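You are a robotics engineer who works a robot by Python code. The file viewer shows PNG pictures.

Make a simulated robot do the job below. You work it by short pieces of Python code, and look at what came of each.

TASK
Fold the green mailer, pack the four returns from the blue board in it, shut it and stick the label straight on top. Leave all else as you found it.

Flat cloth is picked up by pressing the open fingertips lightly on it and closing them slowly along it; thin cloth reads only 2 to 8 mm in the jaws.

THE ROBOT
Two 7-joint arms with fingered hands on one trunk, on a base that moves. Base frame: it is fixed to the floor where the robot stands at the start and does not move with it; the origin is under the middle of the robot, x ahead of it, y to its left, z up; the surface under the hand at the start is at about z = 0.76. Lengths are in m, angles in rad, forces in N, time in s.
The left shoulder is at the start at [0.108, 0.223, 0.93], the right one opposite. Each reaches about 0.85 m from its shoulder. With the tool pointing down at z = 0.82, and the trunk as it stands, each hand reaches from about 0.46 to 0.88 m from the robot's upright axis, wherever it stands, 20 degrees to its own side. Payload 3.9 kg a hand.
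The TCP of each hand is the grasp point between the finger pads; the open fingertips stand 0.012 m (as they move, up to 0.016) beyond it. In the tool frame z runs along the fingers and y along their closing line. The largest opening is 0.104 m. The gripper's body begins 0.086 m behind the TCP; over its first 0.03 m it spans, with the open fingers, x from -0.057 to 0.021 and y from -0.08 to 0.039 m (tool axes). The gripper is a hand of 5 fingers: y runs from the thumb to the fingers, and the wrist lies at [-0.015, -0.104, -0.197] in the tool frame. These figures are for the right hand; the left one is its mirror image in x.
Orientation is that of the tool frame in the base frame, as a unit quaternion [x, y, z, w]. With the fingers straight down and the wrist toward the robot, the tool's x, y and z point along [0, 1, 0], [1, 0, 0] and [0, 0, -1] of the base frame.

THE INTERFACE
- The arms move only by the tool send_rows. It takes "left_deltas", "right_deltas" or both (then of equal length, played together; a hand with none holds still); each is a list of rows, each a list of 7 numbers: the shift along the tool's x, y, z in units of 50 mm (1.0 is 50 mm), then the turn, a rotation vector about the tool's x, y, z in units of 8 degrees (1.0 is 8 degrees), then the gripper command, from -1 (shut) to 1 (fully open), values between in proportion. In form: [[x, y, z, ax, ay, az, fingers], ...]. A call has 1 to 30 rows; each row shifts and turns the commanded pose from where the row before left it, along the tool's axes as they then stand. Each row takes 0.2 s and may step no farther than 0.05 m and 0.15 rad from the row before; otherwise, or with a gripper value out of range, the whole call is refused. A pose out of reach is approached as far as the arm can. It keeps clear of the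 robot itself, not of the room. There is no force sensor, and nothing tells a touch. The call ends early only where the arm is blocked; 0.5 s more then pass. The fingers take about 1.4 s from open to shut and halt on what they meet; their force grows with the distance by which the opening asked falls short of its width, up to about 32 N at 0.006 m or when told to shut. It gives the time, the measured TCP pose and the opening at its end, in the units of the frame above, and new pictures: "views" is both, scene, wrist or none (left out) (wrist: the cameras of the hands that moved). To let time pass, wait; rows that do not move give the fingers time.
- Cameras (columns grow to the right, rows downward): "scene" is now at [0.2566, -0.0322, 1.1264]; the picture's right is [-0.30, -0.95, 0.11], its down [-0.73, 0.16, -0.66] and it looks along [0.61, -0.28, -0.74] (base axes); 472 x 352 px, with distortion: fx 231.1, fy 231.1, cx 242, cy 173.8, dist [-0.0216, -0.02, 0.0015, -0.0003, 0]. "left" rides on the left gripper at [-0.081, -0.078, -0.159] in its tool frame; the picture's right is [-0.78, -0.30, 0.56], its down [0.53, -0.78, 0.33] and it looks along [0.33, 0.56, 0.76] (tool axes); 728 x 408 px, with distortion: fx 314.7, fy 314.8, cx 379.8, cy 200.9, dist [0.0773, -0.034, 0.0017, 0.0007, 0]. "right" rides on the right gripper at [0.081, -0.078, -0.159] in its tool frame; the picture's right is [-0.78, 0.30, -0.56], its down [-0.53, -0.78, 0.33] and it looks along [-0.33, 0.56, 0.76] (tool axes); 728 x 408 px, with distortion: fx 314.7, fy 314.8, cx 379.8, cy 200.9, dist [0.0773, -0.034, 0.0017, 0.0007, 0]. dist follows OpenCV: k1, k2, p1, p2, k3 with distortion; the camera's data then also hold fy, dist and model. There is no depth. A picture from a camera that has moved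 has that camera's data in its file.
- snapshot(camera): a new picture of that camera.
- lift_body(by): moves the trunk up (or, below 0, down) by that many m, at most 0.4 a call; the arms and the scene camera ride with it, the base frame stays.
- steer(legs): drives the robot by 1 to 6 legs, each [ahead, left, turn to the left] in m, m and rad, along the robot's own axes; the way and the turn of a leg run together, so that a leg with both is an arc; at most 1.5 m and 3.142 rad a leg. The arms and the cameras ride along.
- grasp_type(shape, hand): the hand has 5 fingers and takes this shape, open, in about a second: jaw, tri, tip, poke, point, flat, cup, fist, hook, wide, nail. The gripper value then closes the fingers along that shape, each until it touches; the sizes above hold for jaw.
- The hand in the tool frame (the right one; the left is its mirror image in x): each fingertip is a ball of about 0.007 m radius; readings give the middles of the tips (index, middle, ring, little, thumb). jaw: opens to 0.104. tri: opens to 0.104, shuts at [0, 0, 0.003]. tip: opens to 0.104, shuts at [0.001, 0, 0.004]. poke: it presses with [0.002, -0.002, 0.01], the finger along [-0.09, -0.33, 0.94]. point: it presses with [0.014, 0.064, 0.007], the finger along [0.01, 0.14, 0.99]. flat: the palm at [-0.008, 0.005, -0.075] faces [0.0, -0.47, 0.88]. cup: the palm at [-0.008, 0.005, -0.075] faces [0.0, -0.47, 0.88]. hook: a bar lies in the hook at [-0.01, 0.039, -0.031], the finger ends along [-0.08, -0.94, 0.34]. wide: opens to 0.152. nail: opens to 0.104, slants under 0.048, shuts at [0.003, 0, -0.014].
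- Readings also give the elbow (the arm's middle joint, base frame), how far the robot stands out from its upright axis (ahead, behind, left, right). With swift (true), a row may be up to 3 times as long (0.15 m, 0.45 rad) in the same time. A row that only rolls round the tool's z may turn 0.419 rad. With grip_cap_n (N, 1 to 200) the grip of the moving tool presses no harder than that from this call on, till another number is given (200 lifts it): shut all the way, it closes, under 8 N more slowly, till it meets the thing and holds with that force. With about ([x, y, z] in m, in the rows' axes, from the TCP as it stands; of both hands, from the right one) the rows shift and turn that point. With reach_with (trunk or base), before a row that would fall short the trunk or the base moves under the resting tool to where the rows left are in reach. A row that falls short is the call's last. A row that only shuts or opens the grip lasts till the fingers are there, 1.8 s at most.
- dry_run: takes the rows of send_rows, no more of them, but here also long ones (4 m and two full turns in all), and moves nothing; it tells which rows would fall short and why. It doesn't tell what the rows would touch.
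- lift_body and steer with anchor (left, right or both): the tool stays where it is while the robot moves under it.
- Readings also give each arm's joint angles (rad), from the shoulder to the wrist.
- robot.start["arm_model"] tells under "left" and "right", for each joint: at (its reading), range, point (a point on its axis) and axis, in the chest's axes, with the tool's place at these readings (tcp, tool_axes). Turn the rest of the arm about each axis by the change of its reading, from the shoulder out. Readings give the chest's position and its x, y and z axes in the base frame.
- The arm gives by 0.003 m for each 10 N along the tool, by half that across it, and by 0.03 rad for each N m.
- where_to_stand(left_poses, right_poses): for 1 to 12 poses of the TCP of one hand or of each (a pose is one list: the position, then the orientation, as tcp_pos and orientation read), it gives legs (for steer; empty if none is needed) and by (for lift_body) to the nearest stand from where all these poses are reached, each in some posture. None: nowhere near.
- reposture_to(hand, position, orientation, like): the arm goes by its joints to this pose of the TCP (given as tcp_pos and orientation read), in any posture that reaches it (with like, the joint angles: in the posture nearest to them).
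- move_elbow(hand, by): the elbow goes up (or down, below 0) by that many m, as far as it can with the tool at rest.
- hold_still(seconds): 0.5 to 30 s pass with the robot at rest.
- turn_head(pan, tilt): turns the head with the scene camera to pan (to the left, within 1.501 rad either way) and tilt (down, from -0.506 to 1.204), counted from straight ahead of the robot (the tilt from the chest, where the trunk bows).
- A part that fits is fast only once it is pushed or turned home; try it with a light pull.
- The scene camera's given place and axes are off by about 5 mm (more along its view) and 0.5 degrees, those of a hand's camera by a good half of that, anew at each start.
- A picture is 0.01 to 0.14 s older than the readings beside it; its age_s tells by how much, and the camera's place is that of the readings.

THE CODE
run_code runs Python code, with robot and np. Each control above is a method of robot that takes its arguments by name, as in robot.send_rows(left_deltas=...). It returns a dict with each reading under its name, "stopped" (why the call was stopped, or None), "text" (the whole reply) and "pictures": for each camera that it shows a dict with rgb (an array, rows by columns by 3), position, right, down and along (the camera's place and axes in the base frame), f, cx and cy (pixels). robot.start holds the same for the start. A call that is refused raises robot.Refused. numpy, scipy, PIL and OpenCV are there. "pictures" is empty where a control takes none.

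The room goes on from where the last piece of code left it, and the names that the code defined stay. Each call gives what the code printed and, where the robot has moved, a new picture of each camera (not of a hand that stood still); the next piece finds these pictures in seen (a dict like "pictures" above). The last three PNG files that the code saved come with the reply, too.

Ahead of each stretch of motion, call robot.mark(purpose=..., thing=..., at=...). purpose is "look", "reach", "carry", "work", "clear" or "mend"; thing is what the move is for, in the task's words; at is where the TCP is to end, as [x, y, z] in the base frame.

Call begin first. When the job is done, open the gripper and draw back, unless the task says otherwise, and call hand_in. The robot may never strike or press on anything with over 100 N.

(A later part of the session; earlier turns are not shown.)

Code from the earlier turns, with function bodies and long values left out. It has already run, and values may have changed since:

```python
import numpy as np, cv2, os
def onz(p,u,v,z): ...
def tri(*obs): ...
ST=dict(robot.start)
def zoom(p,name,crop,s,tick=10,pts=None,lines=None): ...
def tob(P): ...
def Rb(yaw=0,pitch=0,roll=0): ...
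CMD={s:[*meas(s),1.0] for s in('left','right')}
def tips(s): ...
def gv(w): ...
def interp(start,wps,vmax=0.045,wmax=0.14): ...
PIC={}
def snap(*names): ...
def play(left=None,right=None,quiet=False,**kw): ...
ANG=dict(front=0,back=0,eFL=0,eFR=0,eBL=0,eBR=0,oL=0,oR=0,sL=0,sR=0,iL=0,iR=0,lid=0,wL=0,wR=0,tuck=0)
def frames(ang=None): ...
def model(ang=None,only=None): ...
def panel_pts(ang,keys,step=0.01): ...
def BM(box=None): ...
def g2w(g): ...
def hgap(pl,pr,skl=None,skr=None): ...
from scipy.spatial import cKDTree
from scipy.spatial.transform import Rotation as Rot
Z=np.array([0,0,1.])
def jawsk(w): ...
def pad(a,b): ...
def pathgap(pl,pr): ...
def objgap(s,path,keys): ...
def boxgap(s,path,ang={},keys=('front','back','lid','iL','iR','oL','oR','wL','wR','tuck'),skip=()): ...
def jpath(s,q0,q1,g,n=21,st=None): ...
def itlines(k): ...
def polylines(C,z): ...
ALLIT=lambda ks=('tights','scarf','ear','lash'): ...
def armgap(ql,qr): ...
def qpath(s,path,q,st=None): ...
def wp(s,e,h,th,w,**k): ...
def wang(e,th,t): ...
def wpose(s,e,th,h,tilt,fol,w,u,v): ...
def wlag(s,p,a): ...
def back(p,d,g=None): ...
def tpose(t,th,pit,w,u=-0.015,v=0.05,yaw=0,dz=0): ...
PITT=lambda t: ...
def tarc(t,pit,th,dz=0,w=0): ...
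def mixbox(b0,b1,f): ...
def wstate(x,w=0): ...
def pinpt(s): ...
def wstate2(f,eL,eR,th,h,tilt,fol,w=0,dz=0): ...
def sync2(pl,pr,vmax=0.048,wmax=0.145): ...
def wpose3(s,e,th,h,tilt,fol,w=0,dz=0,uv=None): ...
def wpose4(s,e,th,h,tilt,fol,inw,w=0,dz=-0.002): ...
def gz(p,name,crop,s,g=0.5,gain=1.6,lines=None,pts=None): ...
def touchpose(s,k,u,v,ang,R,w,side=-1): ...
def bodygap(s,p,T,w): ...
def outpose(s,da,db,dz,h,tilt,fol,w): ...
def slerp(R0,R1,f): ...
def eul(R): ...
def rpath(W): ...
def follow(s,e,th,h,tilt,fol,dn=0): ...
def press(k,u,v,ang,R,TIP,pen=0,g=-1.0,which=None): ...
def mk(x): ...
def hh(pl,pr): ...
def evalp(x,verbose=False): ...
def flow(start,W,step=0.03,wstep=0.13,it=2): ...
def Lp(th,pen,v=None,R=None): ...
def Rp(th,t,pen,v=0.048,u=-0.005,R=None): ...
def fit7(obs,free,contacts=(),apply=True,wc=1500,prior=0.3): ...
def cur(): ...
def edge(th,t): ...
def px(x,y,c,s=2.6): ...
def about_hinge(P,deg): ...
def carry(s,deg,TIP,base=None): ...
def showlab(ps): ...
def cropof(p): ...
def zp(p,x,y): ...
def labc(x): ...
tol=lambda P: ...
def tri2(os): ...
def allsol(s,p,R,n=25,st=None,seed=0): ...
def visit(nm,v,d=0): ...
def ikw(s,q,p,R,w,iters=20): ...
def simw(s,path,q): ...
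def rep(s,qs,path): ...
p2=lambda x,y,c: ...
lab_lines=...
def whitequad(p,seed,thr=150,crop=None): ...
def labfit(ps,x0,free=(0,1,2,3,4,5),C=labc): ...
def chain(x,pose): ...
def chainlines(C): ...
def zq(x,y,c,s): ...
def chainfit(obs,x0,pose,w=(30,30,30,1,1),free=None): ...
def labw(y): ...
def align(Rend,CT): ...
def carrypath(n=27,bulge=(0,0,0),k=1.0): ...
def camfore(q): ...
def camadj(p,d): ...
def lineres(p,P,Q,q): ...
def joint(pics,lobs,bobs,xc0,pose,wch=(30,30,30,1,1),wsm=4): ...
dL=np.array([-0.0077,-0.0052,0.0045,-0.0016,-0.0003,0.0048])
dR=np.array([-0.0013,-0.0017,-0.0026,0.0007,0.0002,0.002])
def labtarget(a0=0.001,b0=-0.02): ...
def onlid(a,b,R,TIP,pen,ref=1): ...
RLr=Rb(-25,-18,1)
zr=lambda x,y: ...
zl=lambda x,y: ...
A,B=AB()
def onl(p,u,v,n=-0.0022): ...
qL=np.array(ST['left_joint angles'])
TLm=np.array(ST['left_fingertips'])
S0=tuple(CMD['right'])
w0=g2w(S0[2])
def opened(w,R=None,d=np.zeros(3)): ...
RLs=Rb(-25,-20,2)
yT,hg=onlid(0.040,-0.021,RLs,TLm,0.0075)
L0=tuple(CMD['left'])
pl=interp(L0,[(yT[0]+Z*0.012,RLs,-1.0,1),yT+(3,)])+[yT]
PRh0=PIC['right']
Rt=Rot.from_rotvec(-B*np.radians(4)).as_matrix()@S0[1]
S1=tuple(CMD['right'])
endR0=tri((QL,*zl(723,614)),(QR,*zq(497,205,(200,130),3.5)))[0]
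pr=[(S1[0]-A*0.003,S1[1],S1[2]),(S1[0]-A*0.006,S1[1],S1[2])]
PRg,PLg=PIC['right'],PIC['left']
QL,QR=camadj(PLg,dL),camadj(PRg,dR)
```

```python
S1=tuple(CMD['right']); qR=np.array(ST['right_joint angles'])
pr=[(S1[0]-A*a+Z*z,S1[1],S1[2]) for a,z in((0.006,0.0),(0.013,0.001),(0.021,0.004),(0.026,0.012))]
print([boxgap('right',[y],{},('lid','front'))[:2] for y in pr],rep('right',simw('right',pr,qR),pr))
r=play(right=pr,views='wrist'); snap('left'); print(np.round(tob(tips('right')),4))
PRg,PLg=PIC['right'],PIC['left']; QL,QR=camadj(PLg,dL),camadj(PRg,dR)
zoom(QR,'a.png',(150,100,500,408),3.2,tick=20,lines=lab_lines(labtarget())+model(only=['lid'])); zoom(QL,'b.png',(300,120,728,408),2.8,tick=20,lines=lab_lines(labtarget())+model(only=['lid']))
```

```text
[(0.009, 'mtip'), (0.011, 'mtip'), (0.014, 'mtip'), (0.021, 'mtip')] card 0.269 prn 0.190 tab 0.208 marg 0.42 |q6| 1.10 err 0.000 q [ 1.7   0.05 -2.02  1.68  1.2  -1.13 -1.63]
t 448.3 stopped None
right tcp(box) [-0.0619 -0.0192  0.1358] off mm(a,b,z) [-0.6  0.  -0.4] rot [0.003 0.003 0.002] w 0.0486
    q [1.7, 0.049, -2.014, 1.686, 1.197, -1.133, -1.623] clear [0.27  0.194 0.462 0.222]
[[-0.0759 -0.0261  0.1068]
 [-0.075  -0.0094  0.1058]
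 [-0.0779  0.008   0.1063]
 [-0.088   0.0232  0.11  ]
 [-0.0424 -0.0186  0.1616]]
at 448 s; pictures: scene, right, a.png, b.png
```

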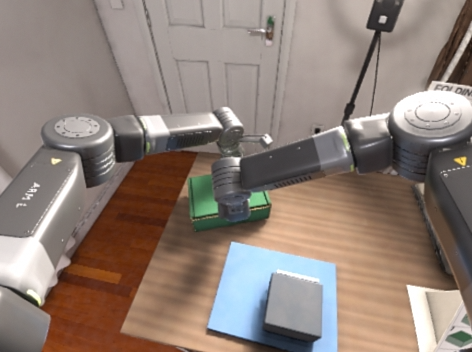

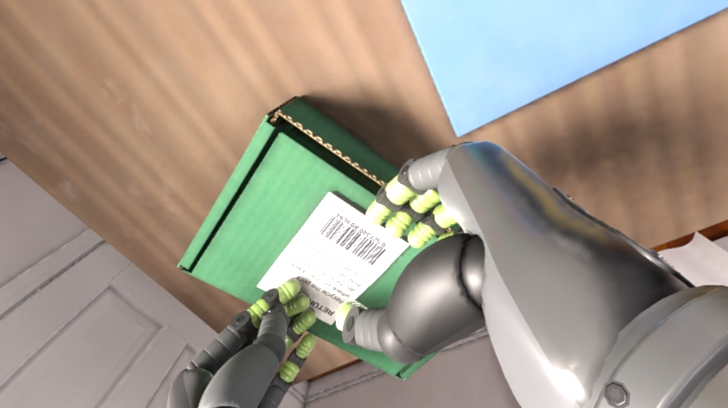

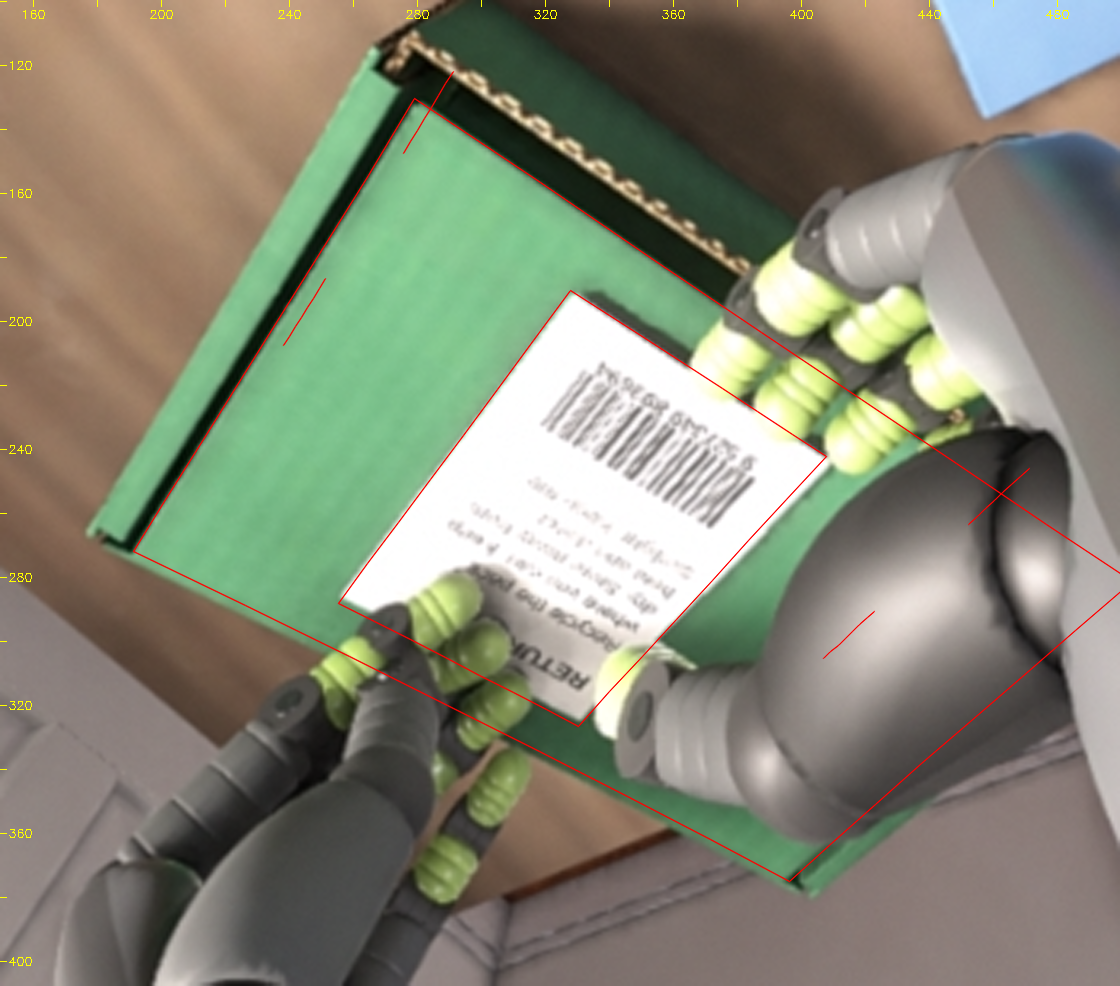

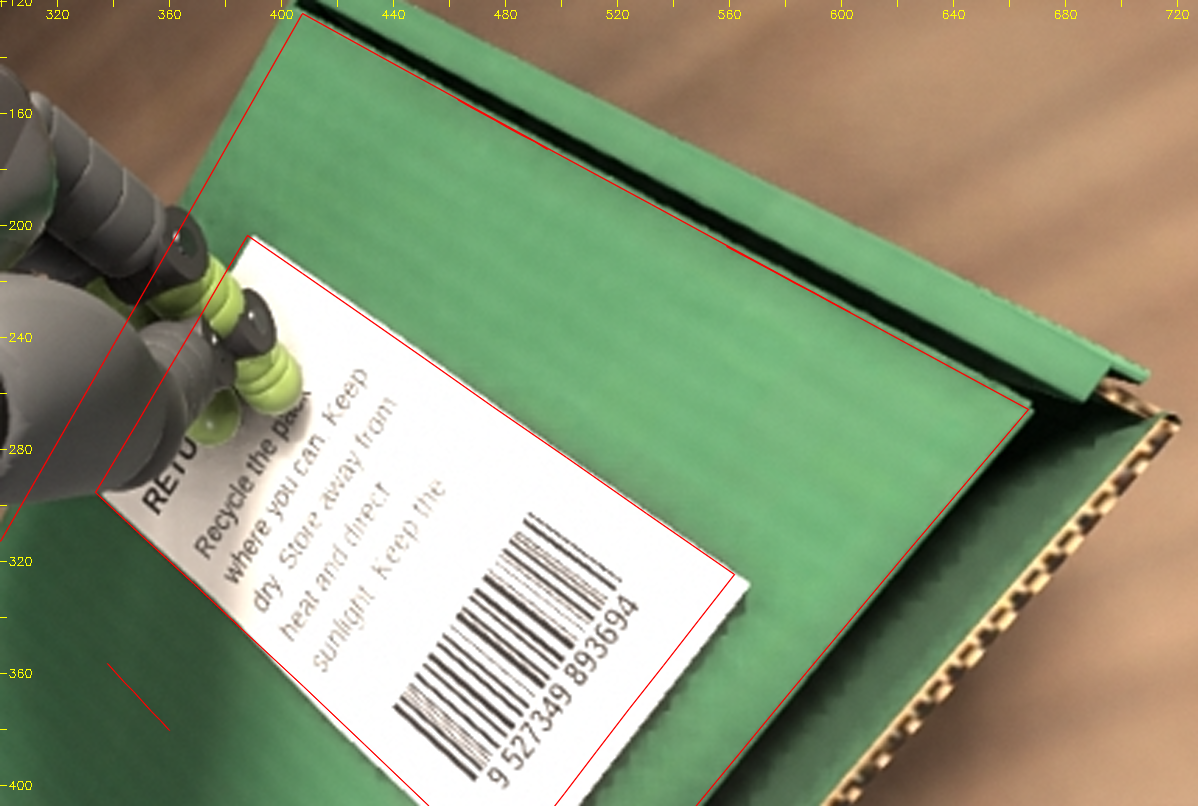

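```python
qR=np.array(ST['right_joint angles']); qL=np.array(ST['left_joint angles']); Lc=tuple(CMD['left'])
TRm=np.array([[0.006,0.003,0.003],[-0.0118,0.0042,0.0033],[-0.0275,0.0015,0.0003],[-0.042,0.0045,-0.012],[-0.001,0.007,-0.001]])
for pit in(-55,-48,-40):
  for rol in(0,4,8):
    R=Rb(182,pit,rol); out=[]
    for a_,b_ in((-0.012,-0.039),(-0.012,-0.002),(-0.05,-0.002)):
        y,hg=onlid(a_,b_,R,TRm,0.004); out.append(hh(Lc,y))
    q=simw('right',interp(tuple(CMD['right']),[y]),qR)[-1]
    print(pit,rol,np.round(hg,4),out,bodygap('right',y,cKDTree(panel_pts({},['lid','front'],0.004)),0.0),np.round(q,2))
```

```text
-55 0 [0.0018 0.0007 0.0046 0.0097 0.    ] [(0.025, 'ttip', 'ttip'), (0.019, 't', 'ttip'), (0.055, 't', 'ttip')] (-0.004, 'i') [ 1.61  0.04 -2.06  1.55  1.25 -0.98 -1.8 ]
-55 4 [0.0021 0.0002 0.0035 0.0079 0.    ] [(0.026, 'ttip', 'ttip'), (0.019, 't', 'ttip'), (0.055, 't', 'ttip')] (-0.003, 'i') [ 1.61  0.01 -2.06  1.53  1.24 -1.04 -1.73]
-55 8 [0.0026 0.     0.0026 0.0064 0.0002] [(0.026, 't', 'ttip'), (0.02, 't', 'ttip'), (0.056, 't', 'ttip')] (-0.003, 'l') [ 1.6  -0.03 -2.06  1.5   1.24 -1.1  -1.68]
-48 0 [0.0011 0.     0.0041 0.0105 0.    ] [(0.006, 'w', 'w'), (0.002, 'w', 'w'), (0.04, 'w', 'w')] (-0.0, 'i') [ 1.61  0.02 -2.03  1.45  1.45 -1.03 -1.97]
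-48 4 [0.0019 0.     0.0033 0.009  0.0005] [(0.003, 'w', 'w'), (0.004, 'w', 'w'), (0.042, 'w', 'w')] (0.001, 'i') [ 1.61 -0.02 -2.03  1.43  1.44 -1.08 -1.91]
-48 8 [0.0028 0.     0.0025 0.0074 0.001 ] [(0.001, 'w', 'w'), (0.008, 'w', 'w'), (0.044, 'w', 'w')] (-0.0, 'l') [ 1.6  -0.06 -2.03  1.4   1.42 -1.14 -1.85]
-40 0 [0.001  0.     0.004  0.0119 0.0006] [(-0.024, 'w', 'w'), (-0.028, 'w', 'w'), (0.01, 'w', 'w')] (0.005, 'l') [ 1.6  -0.02 -2.01  1.31  1.65 -1.12 -2.16]
-40 4 [0.0019 0.     0.0032 0.0102 0.0012] [(-0.027, 'w', 'w'), (-0.025, 'w', 'w'), (0.012, 'w', 'w')] (0.003, 'l') [ 1.6  -0.06 -2.01  1.28  1.62 -1.17 -2.09]
-40 8 [0.0029 0.     0.0023 0.0085 0.0018] [(-0.029, 'w', 'w'), (-0.02, 'w', 'w'), (0.015, 'w', 'w')] (0.001, 'l') [ 1.59 -0.09 -2.01  1.25  1.61 -1.22 -2.03]
at 448 s; pictures: none, as the robot has not moved
```

```python
def RP(a,b,pen,pit=None):
    pit=np.interp(a,[-0.052,-0.012],[-44,-53]) if pit is None else pit
    return onlid(a,b,Rb(182,pit,6),TRm,pen)[0]
S0=tuple(CMD['right']); P1=RP(-0.012,-0.039,0.005); ab=(P1[0]+Z*0.022-A*0.008,P1[1],-1.0)
pr=flow(S0,[ab,(P1[0]+Z*0.008,P1[1],-1.0)],0.018,0.1); pr=[(p,R,max(-1.0,S0[2]-(i+1)*0.4)) for i,(p,R,g) in enumerate(pr)]
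pr+=[P1,P1]+[RP(a,-0.039,0.005) for a in(-0.02,-0.028,-0.036,-0.044,-0.051)]+[RP(-0.051,-0.039,0.005)]
TT=cKDTree(panel_pts({},['front'],0.003))
print(len(pr),rep('right',simw('right',pr,qR),pr),pathgap([Lc],pr),[boxgap('right',[y],{},('front',))[0] for y in pr[-6:]],[boxgap('right',[y],{},('lid',))[0] for y in pr[:6]])
robot.mark(purpose='work',thing='label',at=[float(v) for v in pr[-1][0]])
r=play(right=pr,views='wrist',grip_cap_n=200); snap('left'); PLi=PIC['left']; print(np.round(tob(tips('right')),4))
r=play(right=[RP(-0.051,-0.036,0.005),RP(-0.051,-0.033,0.005)],views='wrist'); snap('left'); print(np.round(tob(tips('right')),4))
PRg,PLg=PIC['right'],PIC['left']; QL,QR=camadj(PLg,dL),camadj(PRg,dR)
zoom(camadj(PLi,dL),'c.png',(300,120,728,408),2.8,tick=20,lines=lab_lines(labtarget())+model(only=['lid']))
zoom(QR,'a.png',(150,100,500,408),3.2,tick=20,lines=lab_lines(labtarget())+model(only=['lid'])); zoom(QL,'b.png',(300,120,728,408),2.8,tick=20,lines=lab_lines(labtarget())+model(only=['lid']))
```

```text
13 card 0.257 prn 0.183 tab 0.178 marg 0.43 |q6| 1.03 err 0.000 q [ 1.62  0.04 -2.04  1.41  1.51 -1.12 -1.99] (0.02, 'w', 'w', 4) [0.007, 0.005, 0.002, 0.0, -0.001, -0.001] [0.024, 0.025, 0.021, 0.013, 0.0, -0.007]
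t 451.4 stopped None
right tcp(box) [-0.0504 -0.0506  0.0896] off mm(a,b,z) [ 0.3 -0.3  3.5] rot [-0.002 -0.007 -0.002] w 0.0
    q [1.59, 0.054, -1.991, 1.419, 1.463, -1.164, -1.983] clear [0.252 0.185 0.456 0.189]
[[-0.0512 -0.0573  0.0845]
 [-0.0471 -0.0413  0.09  ]
 [-0.0513 -0.0239  0.0851]
 [-0.0608 -0.0069  0.0908]
 [-0.0495 -0.0497  0.0885]]
t 452.3 stopped None
right tcp(box) [-0.051  -0.0451  0.0884] off mm(a,b,z) [-0.2 -0.7  2.3] rot [-0.002 -0.004 -0.002] w 0.0
    q [1.587, 0.038, -1.988, 1.408, 1.464, -1.171, -1.979] clear [0.255 0.187 0.458 0.189]
[[-0.0506 -0.0524  0.0843]
 [-0.0487 -0.034   0.0887]
 [-0.0518 -0.0183  0.0839]
 [-0.0613 -0.0013  0.0897]
 [-0.0512 -0.0442  0.0869]]
at 452 s; pictures: scene, right, c.png, a.png, b.png
```

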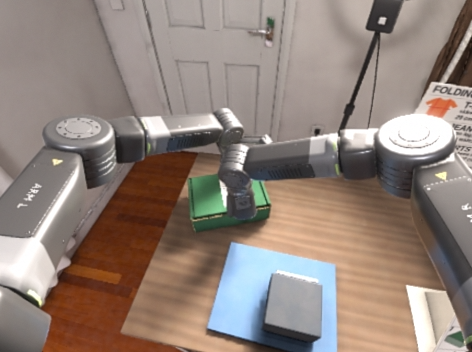

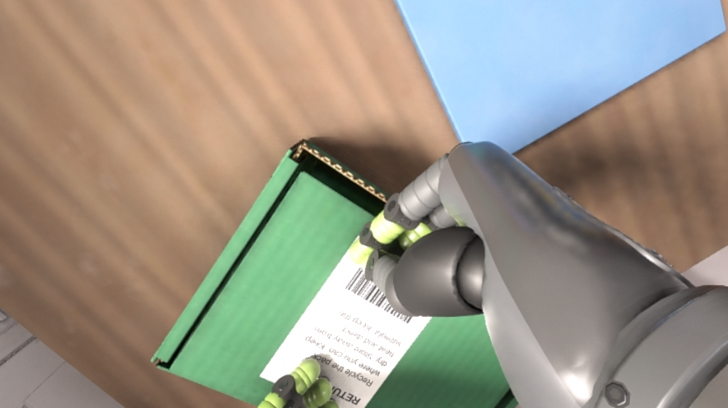

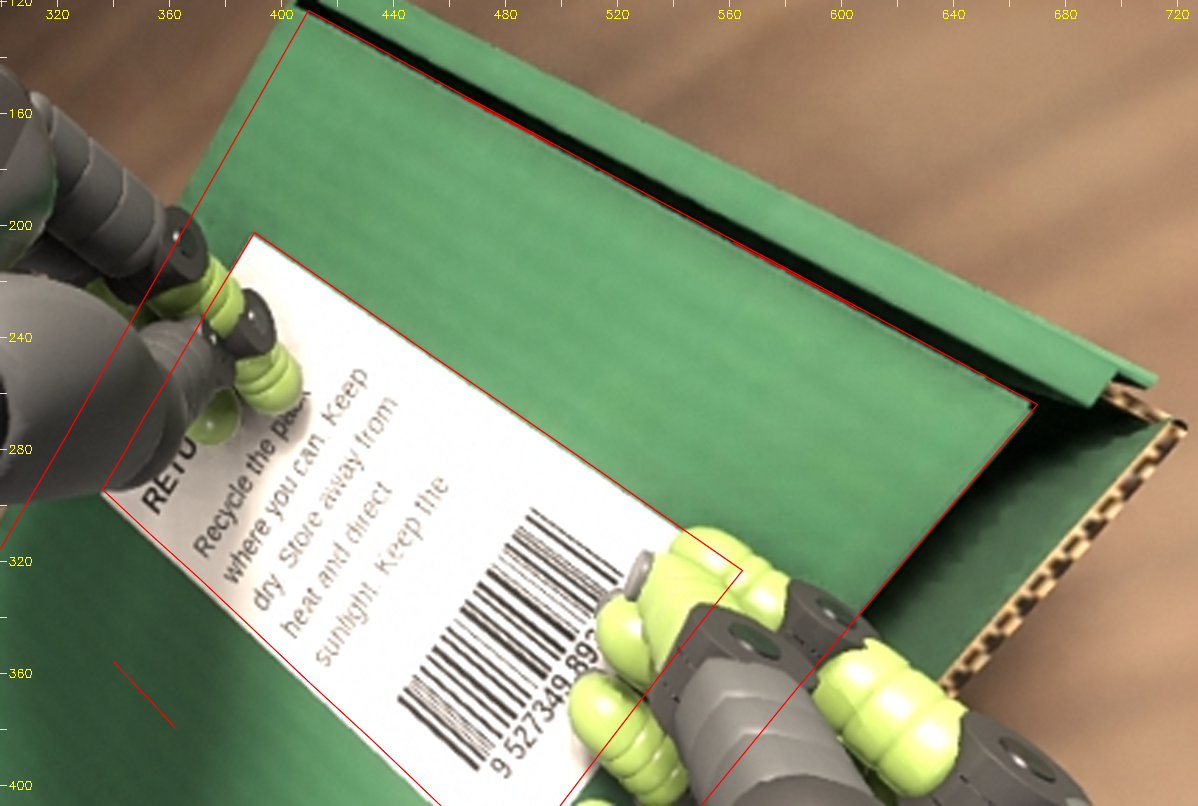

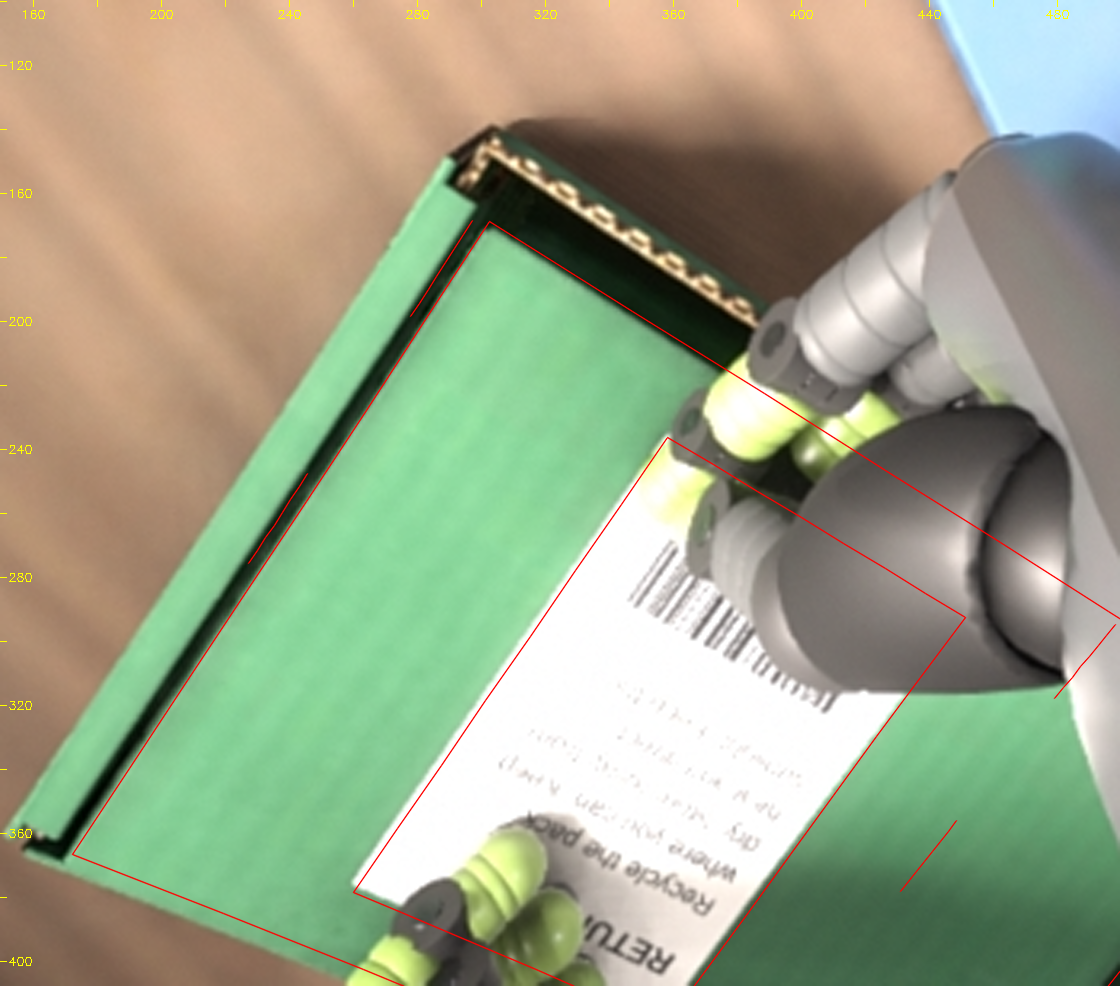

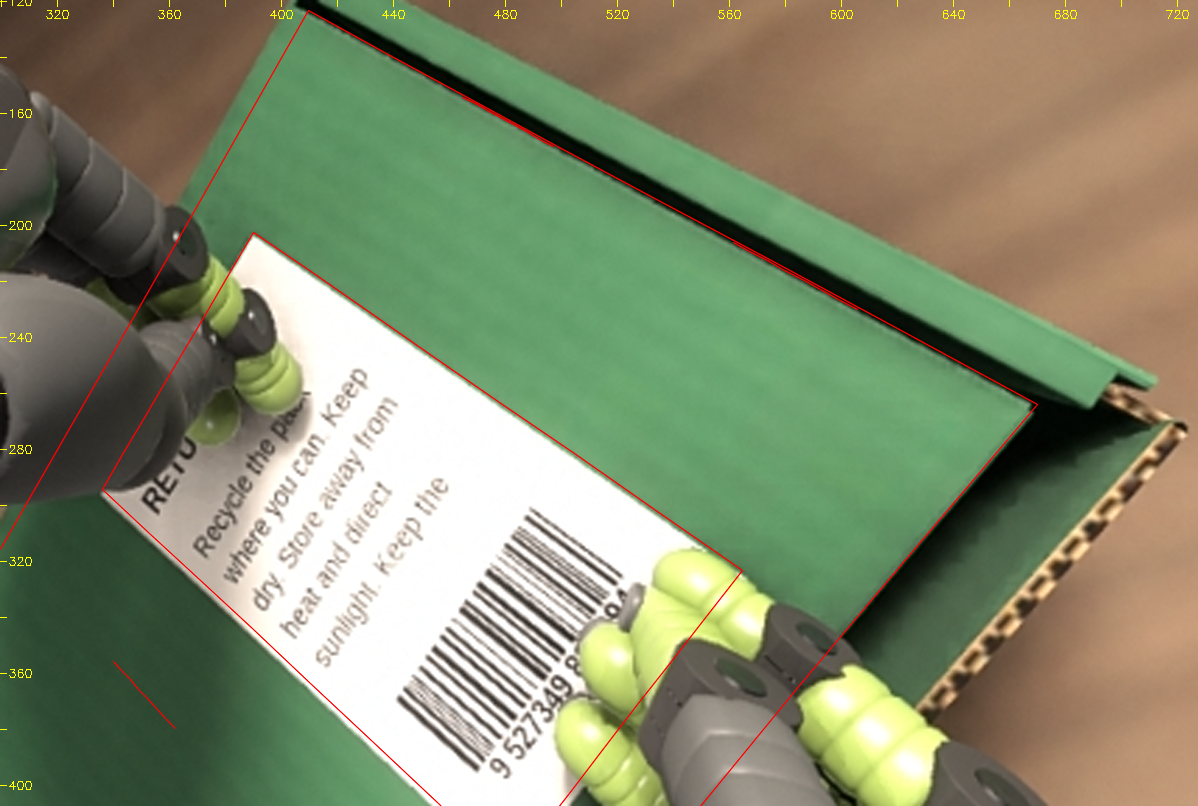

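```python
def RP(a,b,pen):
    return onlid(a,b,Rb(182,np.interp(a,[-0.05,-0.012],[-42,-53]),6),TRm,pen)[0]
qR=np.array(ST['right_joint angles'])
pr=[RP(a,b,0.0055) for a,b in((-0.044,-0.027),(-0.034,-0.02),(-0.024,-0.013),(-0.015,-0.006),(-0.012,-0.001),(-0.02,0.0),(-0.03,0.0),(-0.04,0.0),(-0.05,0.0))]
print(rep('right',simw('right',pr,qR),pr),pathgap([Lc],pr),[boxgap('right',[y],{},('front',))[0] for y in pr])
TLm=np.array(ST['left_fingertips']); RLw=Rb(-15,-18,1)
way=[(0.045,-0.029),(0.046,-0.038),(0.036,-0.040),(0.026,-0.040),(0.017,-0.037),(0.016,-0.025),(0.016,-0.012),(0.019,-0.002),(0.029,0.0),(0.039,0.0),(0.048,0.0)]
pl=[onlid(a,b,slerp(RLs,RLw,min(1,(i+1)/3)),TLm,0.0055)[0] for i,(a,b) in enumerate(way)]
print(onlid(0.03,0,RLw,TLm,0)[1],rep('left',simw('left',pl,qL),pl),pathgap(pl,[pr[-1]]),'arms %.3f'%min(armgap(q,simw('right',pr,qR)[-1]) for q in simw('left',pl,qL)))
```

```text
card 0.258 prn 0.193 tab 0.178 marg 0.34 |q6| 1.09 err 0.000 q [ 1.56 -0.06 -1.97  1.3   1.53 -1.21 -2.02] (0.018, 'w', 'w', 0) [0.001, 0.003, 0.004, 0.008, 0.01, 0.005, 0.004, 0.003, 0.001]
[0.001  0.0021 0.0006 0.0105 0.    ] card 0.539 prn 0.287 tab 0.194 marg 0.60 |q6| 1.06 err 0.000 q [ 1.51  0.32 -1.87  1.16  1.33 -1.06  1.  ] (-0.012, 'w', 'w', 6) arms 0.067
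at 452 s; pictures: none, as the robot has not moved
```

```python
def RP(a,b,pen):
    return onlid(a,b,Rb(182,np.interp(a,[-0.05,-0.012],[-45,-53]),7),TRm,pen)[0]
pr=[RP(a,b,0.0055) for a,b in((-0.044,-0.027),(-0.034,-0.02),(-0.024,-0.013),(-0.015,-0.006),(-0.012,-0.001),(-0.02,0.0),(-0.03,0.0),(-0.04,0.0),(-0.049,0.0))]
qRe=simw('right',pr,qR)[-1]; print(pathgap([Lc],pr),[boxgap('right',[y],{},('front',))[0] for y in pr])
way=[(0.045,-0.029),(0.046,-0.037),(0.037,-0.040),(0.028,-0.040),(0.021,-0.036),(0.020,-0.025),(0.020,-0.013),(0.022,-0.003),(0.030,0.0),(0.039,0.0),(0.047,0.0)]
for yw,pt,rl in[(-25,-20,2),(-25,-24,0),(-25,-28,0),(-35,-24,-2),(-20,-26,-2)]:
    RLw=Rb(yw,pt,rl); pl=[onlid(a,b,slerp(RLs,RLw,min(1,(i+1)/3)),TLm,0.0055)[0] for i,(a,b) in enumerate(way)]; qs=simw('left',pl,qL)
    print((yw,pt,rl),np.round(onlid(0.03,0,RLw,TLm,0)[1],4),pathgap(pl,[pr[-1]]),'arms %.3f'%min(armgap(q,qRe) for q in qs),'q4 %.2f'%min(q[3] for q in qs))
```

```text
(0.02, 't', 'ttip', 4) [-0.001, 0.002, 0.003, 0.008, 0.01, 0.005, 0.002, 0.001, -0.0]
(-25, -20, 2) [0.0015 0.0027 0.0014 0.0112 0.    ] (0.011, 'w', 'w', 6) arms 0.085 q4 0.99
(-25, -24, 0) [0.0029 0.0036 0.0014 0.0102 0.    ] (0.028, 'w', 'w', 6) arms 0.096 q4 0.92
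(-25, -28, 0) [0.0042 0.0047 0.0023 0.0106 0.    ] (0.037, 'ttip', 'ttip', 6) arms 0.098 q4 0.80
(-35, -24, -2) [0.0031 0.0032 0.0003 0.0086 0.    ] (0.032, 'w', 'w', 6) arms 0.101 q4 0.92
(-20, -26, -2) [0.0038 0.0039 0.001  0.0092 0.    ] (0.036, 'w', 'w', 6) arms 0.100 q4 0.89
at 452 s; pictures: none, as the robot has not moved
```

```python
RLw=Rb(-25,-23,1.5); pl=[onlid(a,b,slerp(RLs,RLw,min(1,(i+1)/3)),TLm,0.0065)[0] for i,(a,b) in enumerate(way)]
print(pathgap(pl,[pr[-1]]))
robot.mark(purpose='work',thing='label',at=[float(v) for v in pr[-1][0]])
r=play(right=pr,views='wrist'); print(np.round(tob(tips('right')),4))
robot.mark(purpose='work',thing='label',at=[float(v) for v in pl[-1][0]])
r=play(left=pl,views='both'); snap('right'); print(np.round(tob(tips('left')),4))
PRg,PLg=PIC['right'],PIC['left']; QL,QR=camadj(PLg,dL),camadj(PRg,dR)
zoom(QR,'a.png',(100,80,520,408),2.8,tick=20,lines=lab_lines(labtarget())+model(only=['lid'])); zoom(QL,'b.png',(300,80,728,408),2.8,tick=20,lines=lab_lines(labtarget())+model(only=['lid']))
```

```text
(0.023, 'w', 'w', 6)
t 454.8 stopped None
right tcp(box) [-0.0474 -0.011   0.0859] off mm(a,b,z) [1.6 0.3 0.1] rot [ 0.005 -0.001  0.005] w 0.0
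    q [1.457, -0.014, -1.829, 1.349, 1.312, -1.307, -1.958] clear [0.249 0.199 0.469 0.186]
[[-0.0456 -0.0185  0.0833]
 [-0.0424 -0.0007  0.0913]
 [-0.046   0.0172  0.0841]
 [-0.0562  0.0322  0.0884]
 [-0.0522 -0.0097  0.0827]]
t 457.5 stopped None
left tcp(box) [ 0.0447 -0.0098  0.0898] off mm(a,b,z) [ 0.5 -1.   5.9] rot [-0.009 -0.002 -0.   ] w 0.0002
    q [1.506, 0.295, -1.834, 1.073, 1.45, -1.089, 0.698] clear [0.598 0.33  0.588 0.202]
[[ 0.0383 -0.015   0.0902]
 [ 0.0475 -0.001   0.0912]
 [ 0.0588  0.0141  0.0897]
 [ 0.0708  0.0241  0.0994]
 [ 0.0584 -0.017   0.0892]]
at 458 s; pictures: scene, right, left, a.png, b.png
```

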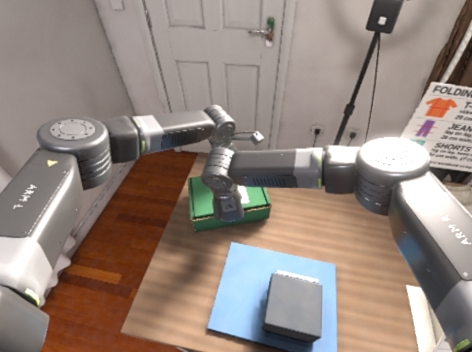

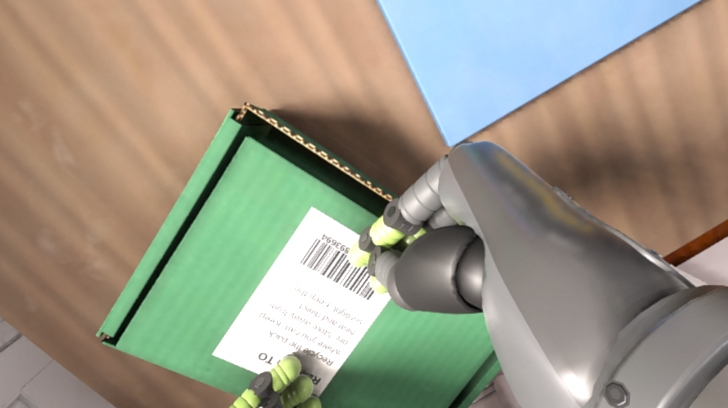

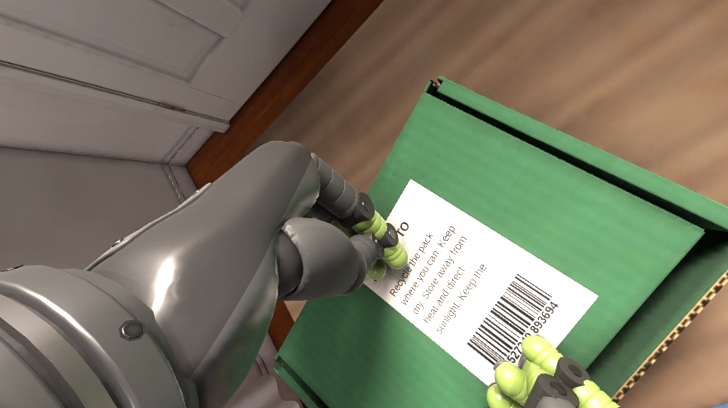

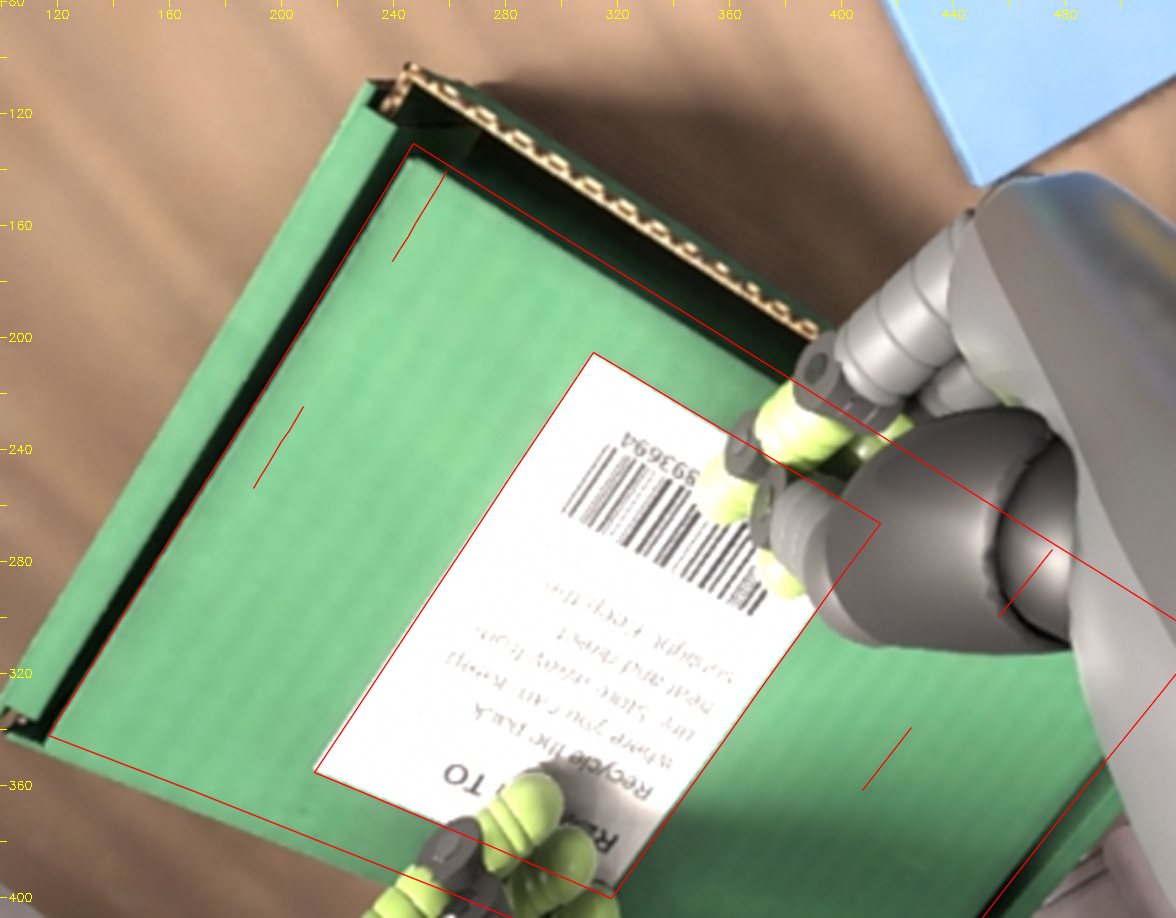

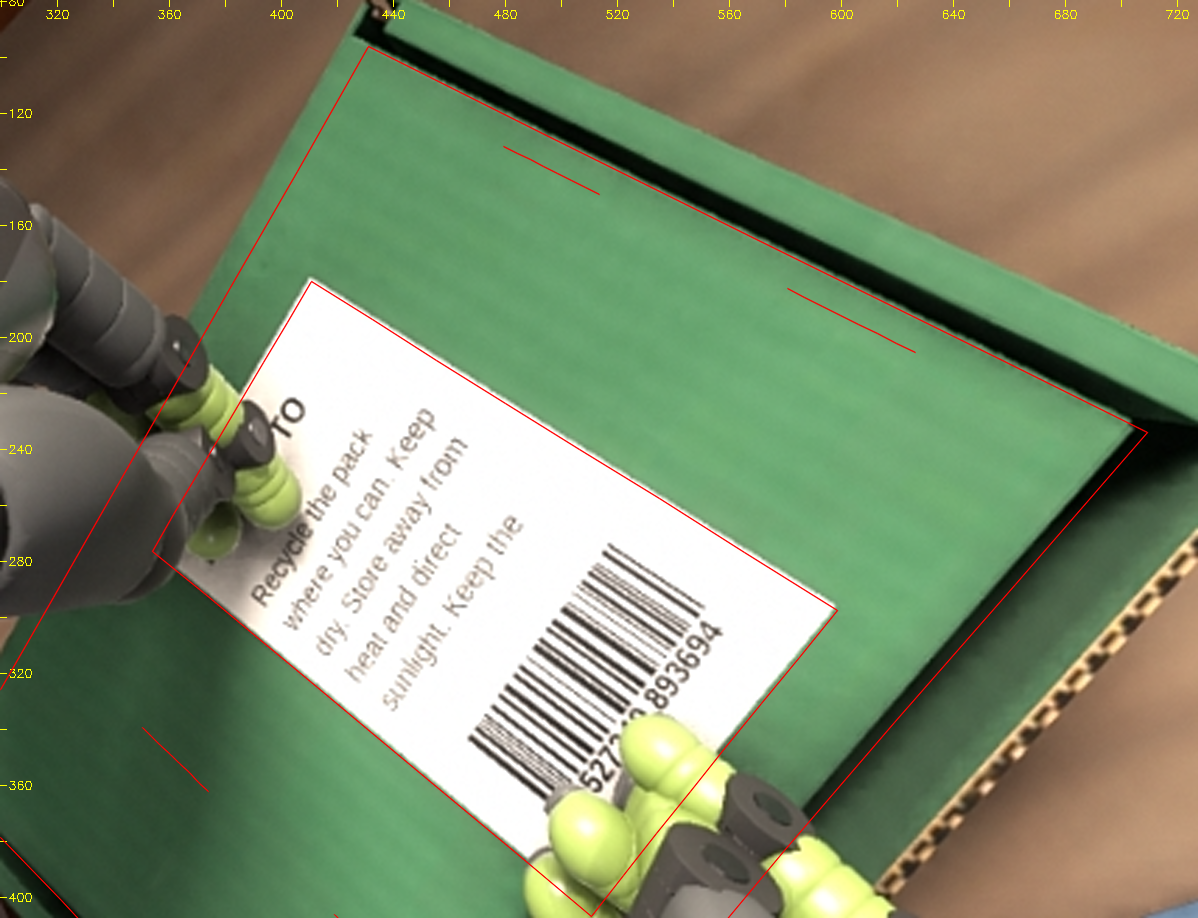

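```python
qR=np.array(ST['right_joint angles']); qL=np.array(ST['left_joint angles']); TLm=np.array(ST['left_fingertips'])
ANG['lid']=93.3+90-ANG['back']; Nl=-(BM()@frames()['lid'][3])
S0=tuple(CMD['right']); L0=tuple(CMD['left'])
endR=(np.array([0.70,-0.20,0.96]),Rb(170,-45,0),1.0)
u1=(S0[0]+Z*0.018-A*0.004,S0[1],-1.0)
pr=[(S0[0]+Z*0.008,S0[1],-1.0)]+flow((S0[0]+Z*0.008,S0[1],-1.0),[(S0[0]+Z*0.04-A*0.02-B*0.02,S0[1],-0.8),endR],0.04,0.1)
print(len(pr),rep('right',simw('right',pr,qR),pr),boxgap('right',pr[1:],{},('lid','front','oR')),objgap('right',pr,['printer']))
RLd=Rb(-22,-17,1); print(onlid(0,0,RLd,TLm,0)[1])
dabs=[(-0.010,-0.003),(-0.010,-0.038),(-0.041,-0.038),(-0.041,-0.003)]
pl=[L0]*2+[(L0[0]+Z*0.012,L0[1],-1.0)]; D=[onlid(a,b,RLd,TLm,0.0065)[0] for a,b in dabs]; idx=[]
pl+=[((pl[-1][0]+D[0][0])/2+Z*0.011,slerp(L0[1],RLd,0.5),-1.0)]
for i,d in enumerate(D):
    pl+=[(d[0]+Z*0.014,RLd,-1.0),(d[0]+Z*0.003,RLd,-1.0),d,d]; idx.append(len(pl))
    pl+=[(d[0]+Z*0.013,RLd,-1.0)]
print(len(pl),rep('left',simw('left',pl,qL),pl),pathgap(pl,pr),[hgap(a,b,jawsk,jawsk)[0] for a,b in zip(pl,pr)],boxgap('left',pl,{},('front',)))
qe=simw('right',pr,qR)[-1]; print('arms %.3f'%min(armgap(q,qe) for q in simw('left',pl,qL)))
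```

```text
8 card 0.190 prn 0.194 tab 0.192 marg 0.39 |q6| 1.32 err 0.000 q [ 1.69  0.72 -1.75  1.96  1.46 -1.37 -2.01] (0.022, 'mtip', 0) {'printer': (0.127, 'r', 4)}
[0.0013 0.002  0.0003 0.01   0.    ]
24 card 0.502 prn 0.232 tab 0.189 marg 0.68 |q6| 1.06 err 0.000 q [ 1.53  0.42 -1.88  1.58  1.16 -1.12  1.22] (0.031, 'c', 't', 4) [0.047, 0.064, 0.08, 0.053, 0.031, 0.05, 0.082, 0.115] (0.023, 'ttip', 16)
arms 0.201
at 458 s; pictures: none, as the robot has not moved
```

```python
pl2=[L0]+pl; print(pathgap(pl2,pr))
robot.mark(purpose='work',thing='label',at=[float(v) for v in D[-1][0]])
k=idx[-1]+1
r=play(left=pl2[:k],right=pr,views='both'); print(np.round(tob(tips('left')),4))
PRg,PLg,PSg=PIC['right'],PIC['left'],PIC['scene']; QL,QR=camadj(PLg,dL),camadj(PRg,dR)
zoom(QL,'b.png',(200,20,728,408),2.3,tick=20,lines=lab_lines(labtarget())+model(only=['lid']))
```

```text
(0.047, 'w', 'w', 0)
t 463.5 stopped None
left tcp(box) [-0.0418 -0.012   0.0846] off mm(a,b,z) [1.3 0.  7.8] rot [-0.005 -0.013  0.003] w 0.0002
    q [1.58, 0.415, -1.948, 1.595, 1.166, -1.063, 1.262] clear [0.531 0.244 0.594 0.197]
right tcp(box) [-0.1393 -0.2174  0.1993] off mm(a,b,z) [-1.  -2.8  0.3] rot [ 0.002  0.001 -0.001] w 0.0973
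    q [1.676, 0.723, -1.723, 1.967, 1.457, -1.395, -2.007] clear [0.186 0.24  0.436 0.3  ]
[[-0.0479 -0.0175  0.0846]
 [-0.0397 -0.003   0.0858]
 [-0.0291  0.0127  0.0848]
 [-0.0189  0.0238  0.0951]
 [-0.0277 -0.0184  0.0857]]
at 464 s; pictures: scene, right, left, b.png
```

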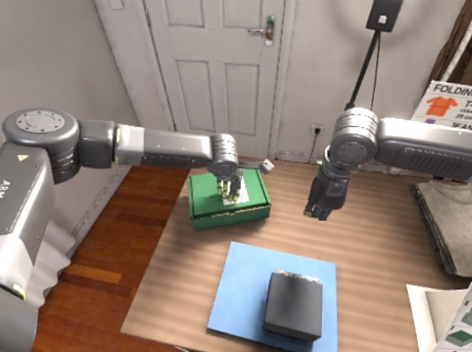

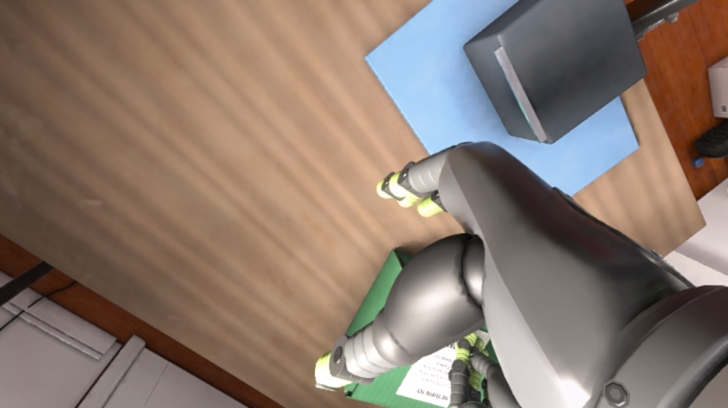

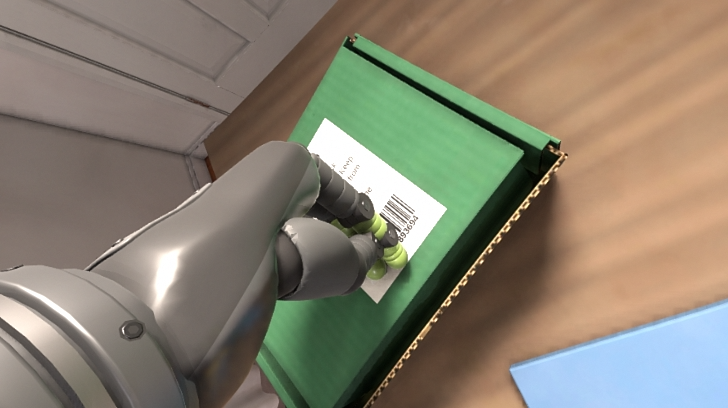

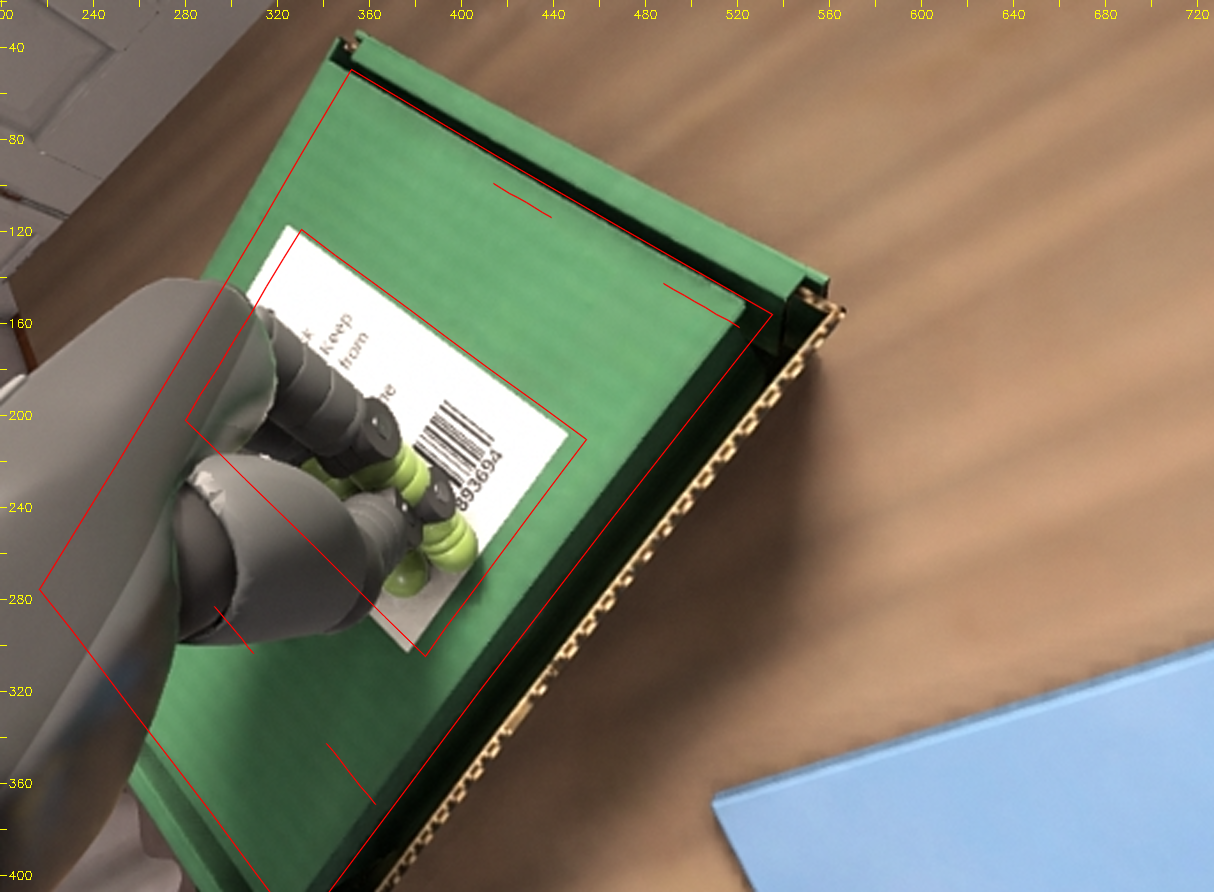

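```python
zl=lambda x,y:zq(x,y,(200,20),2.3)
for nm,(x,y),z in[('lid front R',(745,300),0.074),('lid hinge R',(332,59),0.082),('rim R',(843,311),0.0787),('side front',(828,279),0.081),('side back',(357,32),0.081),('back top R',(335,37),0.08),('rim mid',(600,610),0.0787),('crease mid',(520,595),0.074),('hinge',(250,200),0.082)]:
    print(nm,np.round(tob(onz(QL,*zl(x,y),0.761+z)),4))
gz(PLg,'a.png',(480,110,600,210),9,g=0.55,gain=1.5); gz(PLg,'b.png',(320,20,400,90),10,g=0.55,gain=1.5); zoom(PSg,'c.png',(170,150,290,240),9,tick=10)
```

```text
lid front R [-0.0663 -0.1078  0.074 ]
lid hinge R [ 0.0828 -0.1078  0.082 ]
rim R [-0.0854 -0.1149  0.0787]
side front [-0.0791 -0.1189  0.081 ]
side back [ 0.0803 -0.1187  0.081 ]
back top R [ 0.0885 -0.1144  0.08  ]
rim mid [-0.0853 -0.0264  0.0787]
crease mid [-0.0667 -0.0138  0.074 ]
hinge [ 0.0831 -0.0558  0.082 ]
at 464 s; pictures: a.png, b.png, c.png
```

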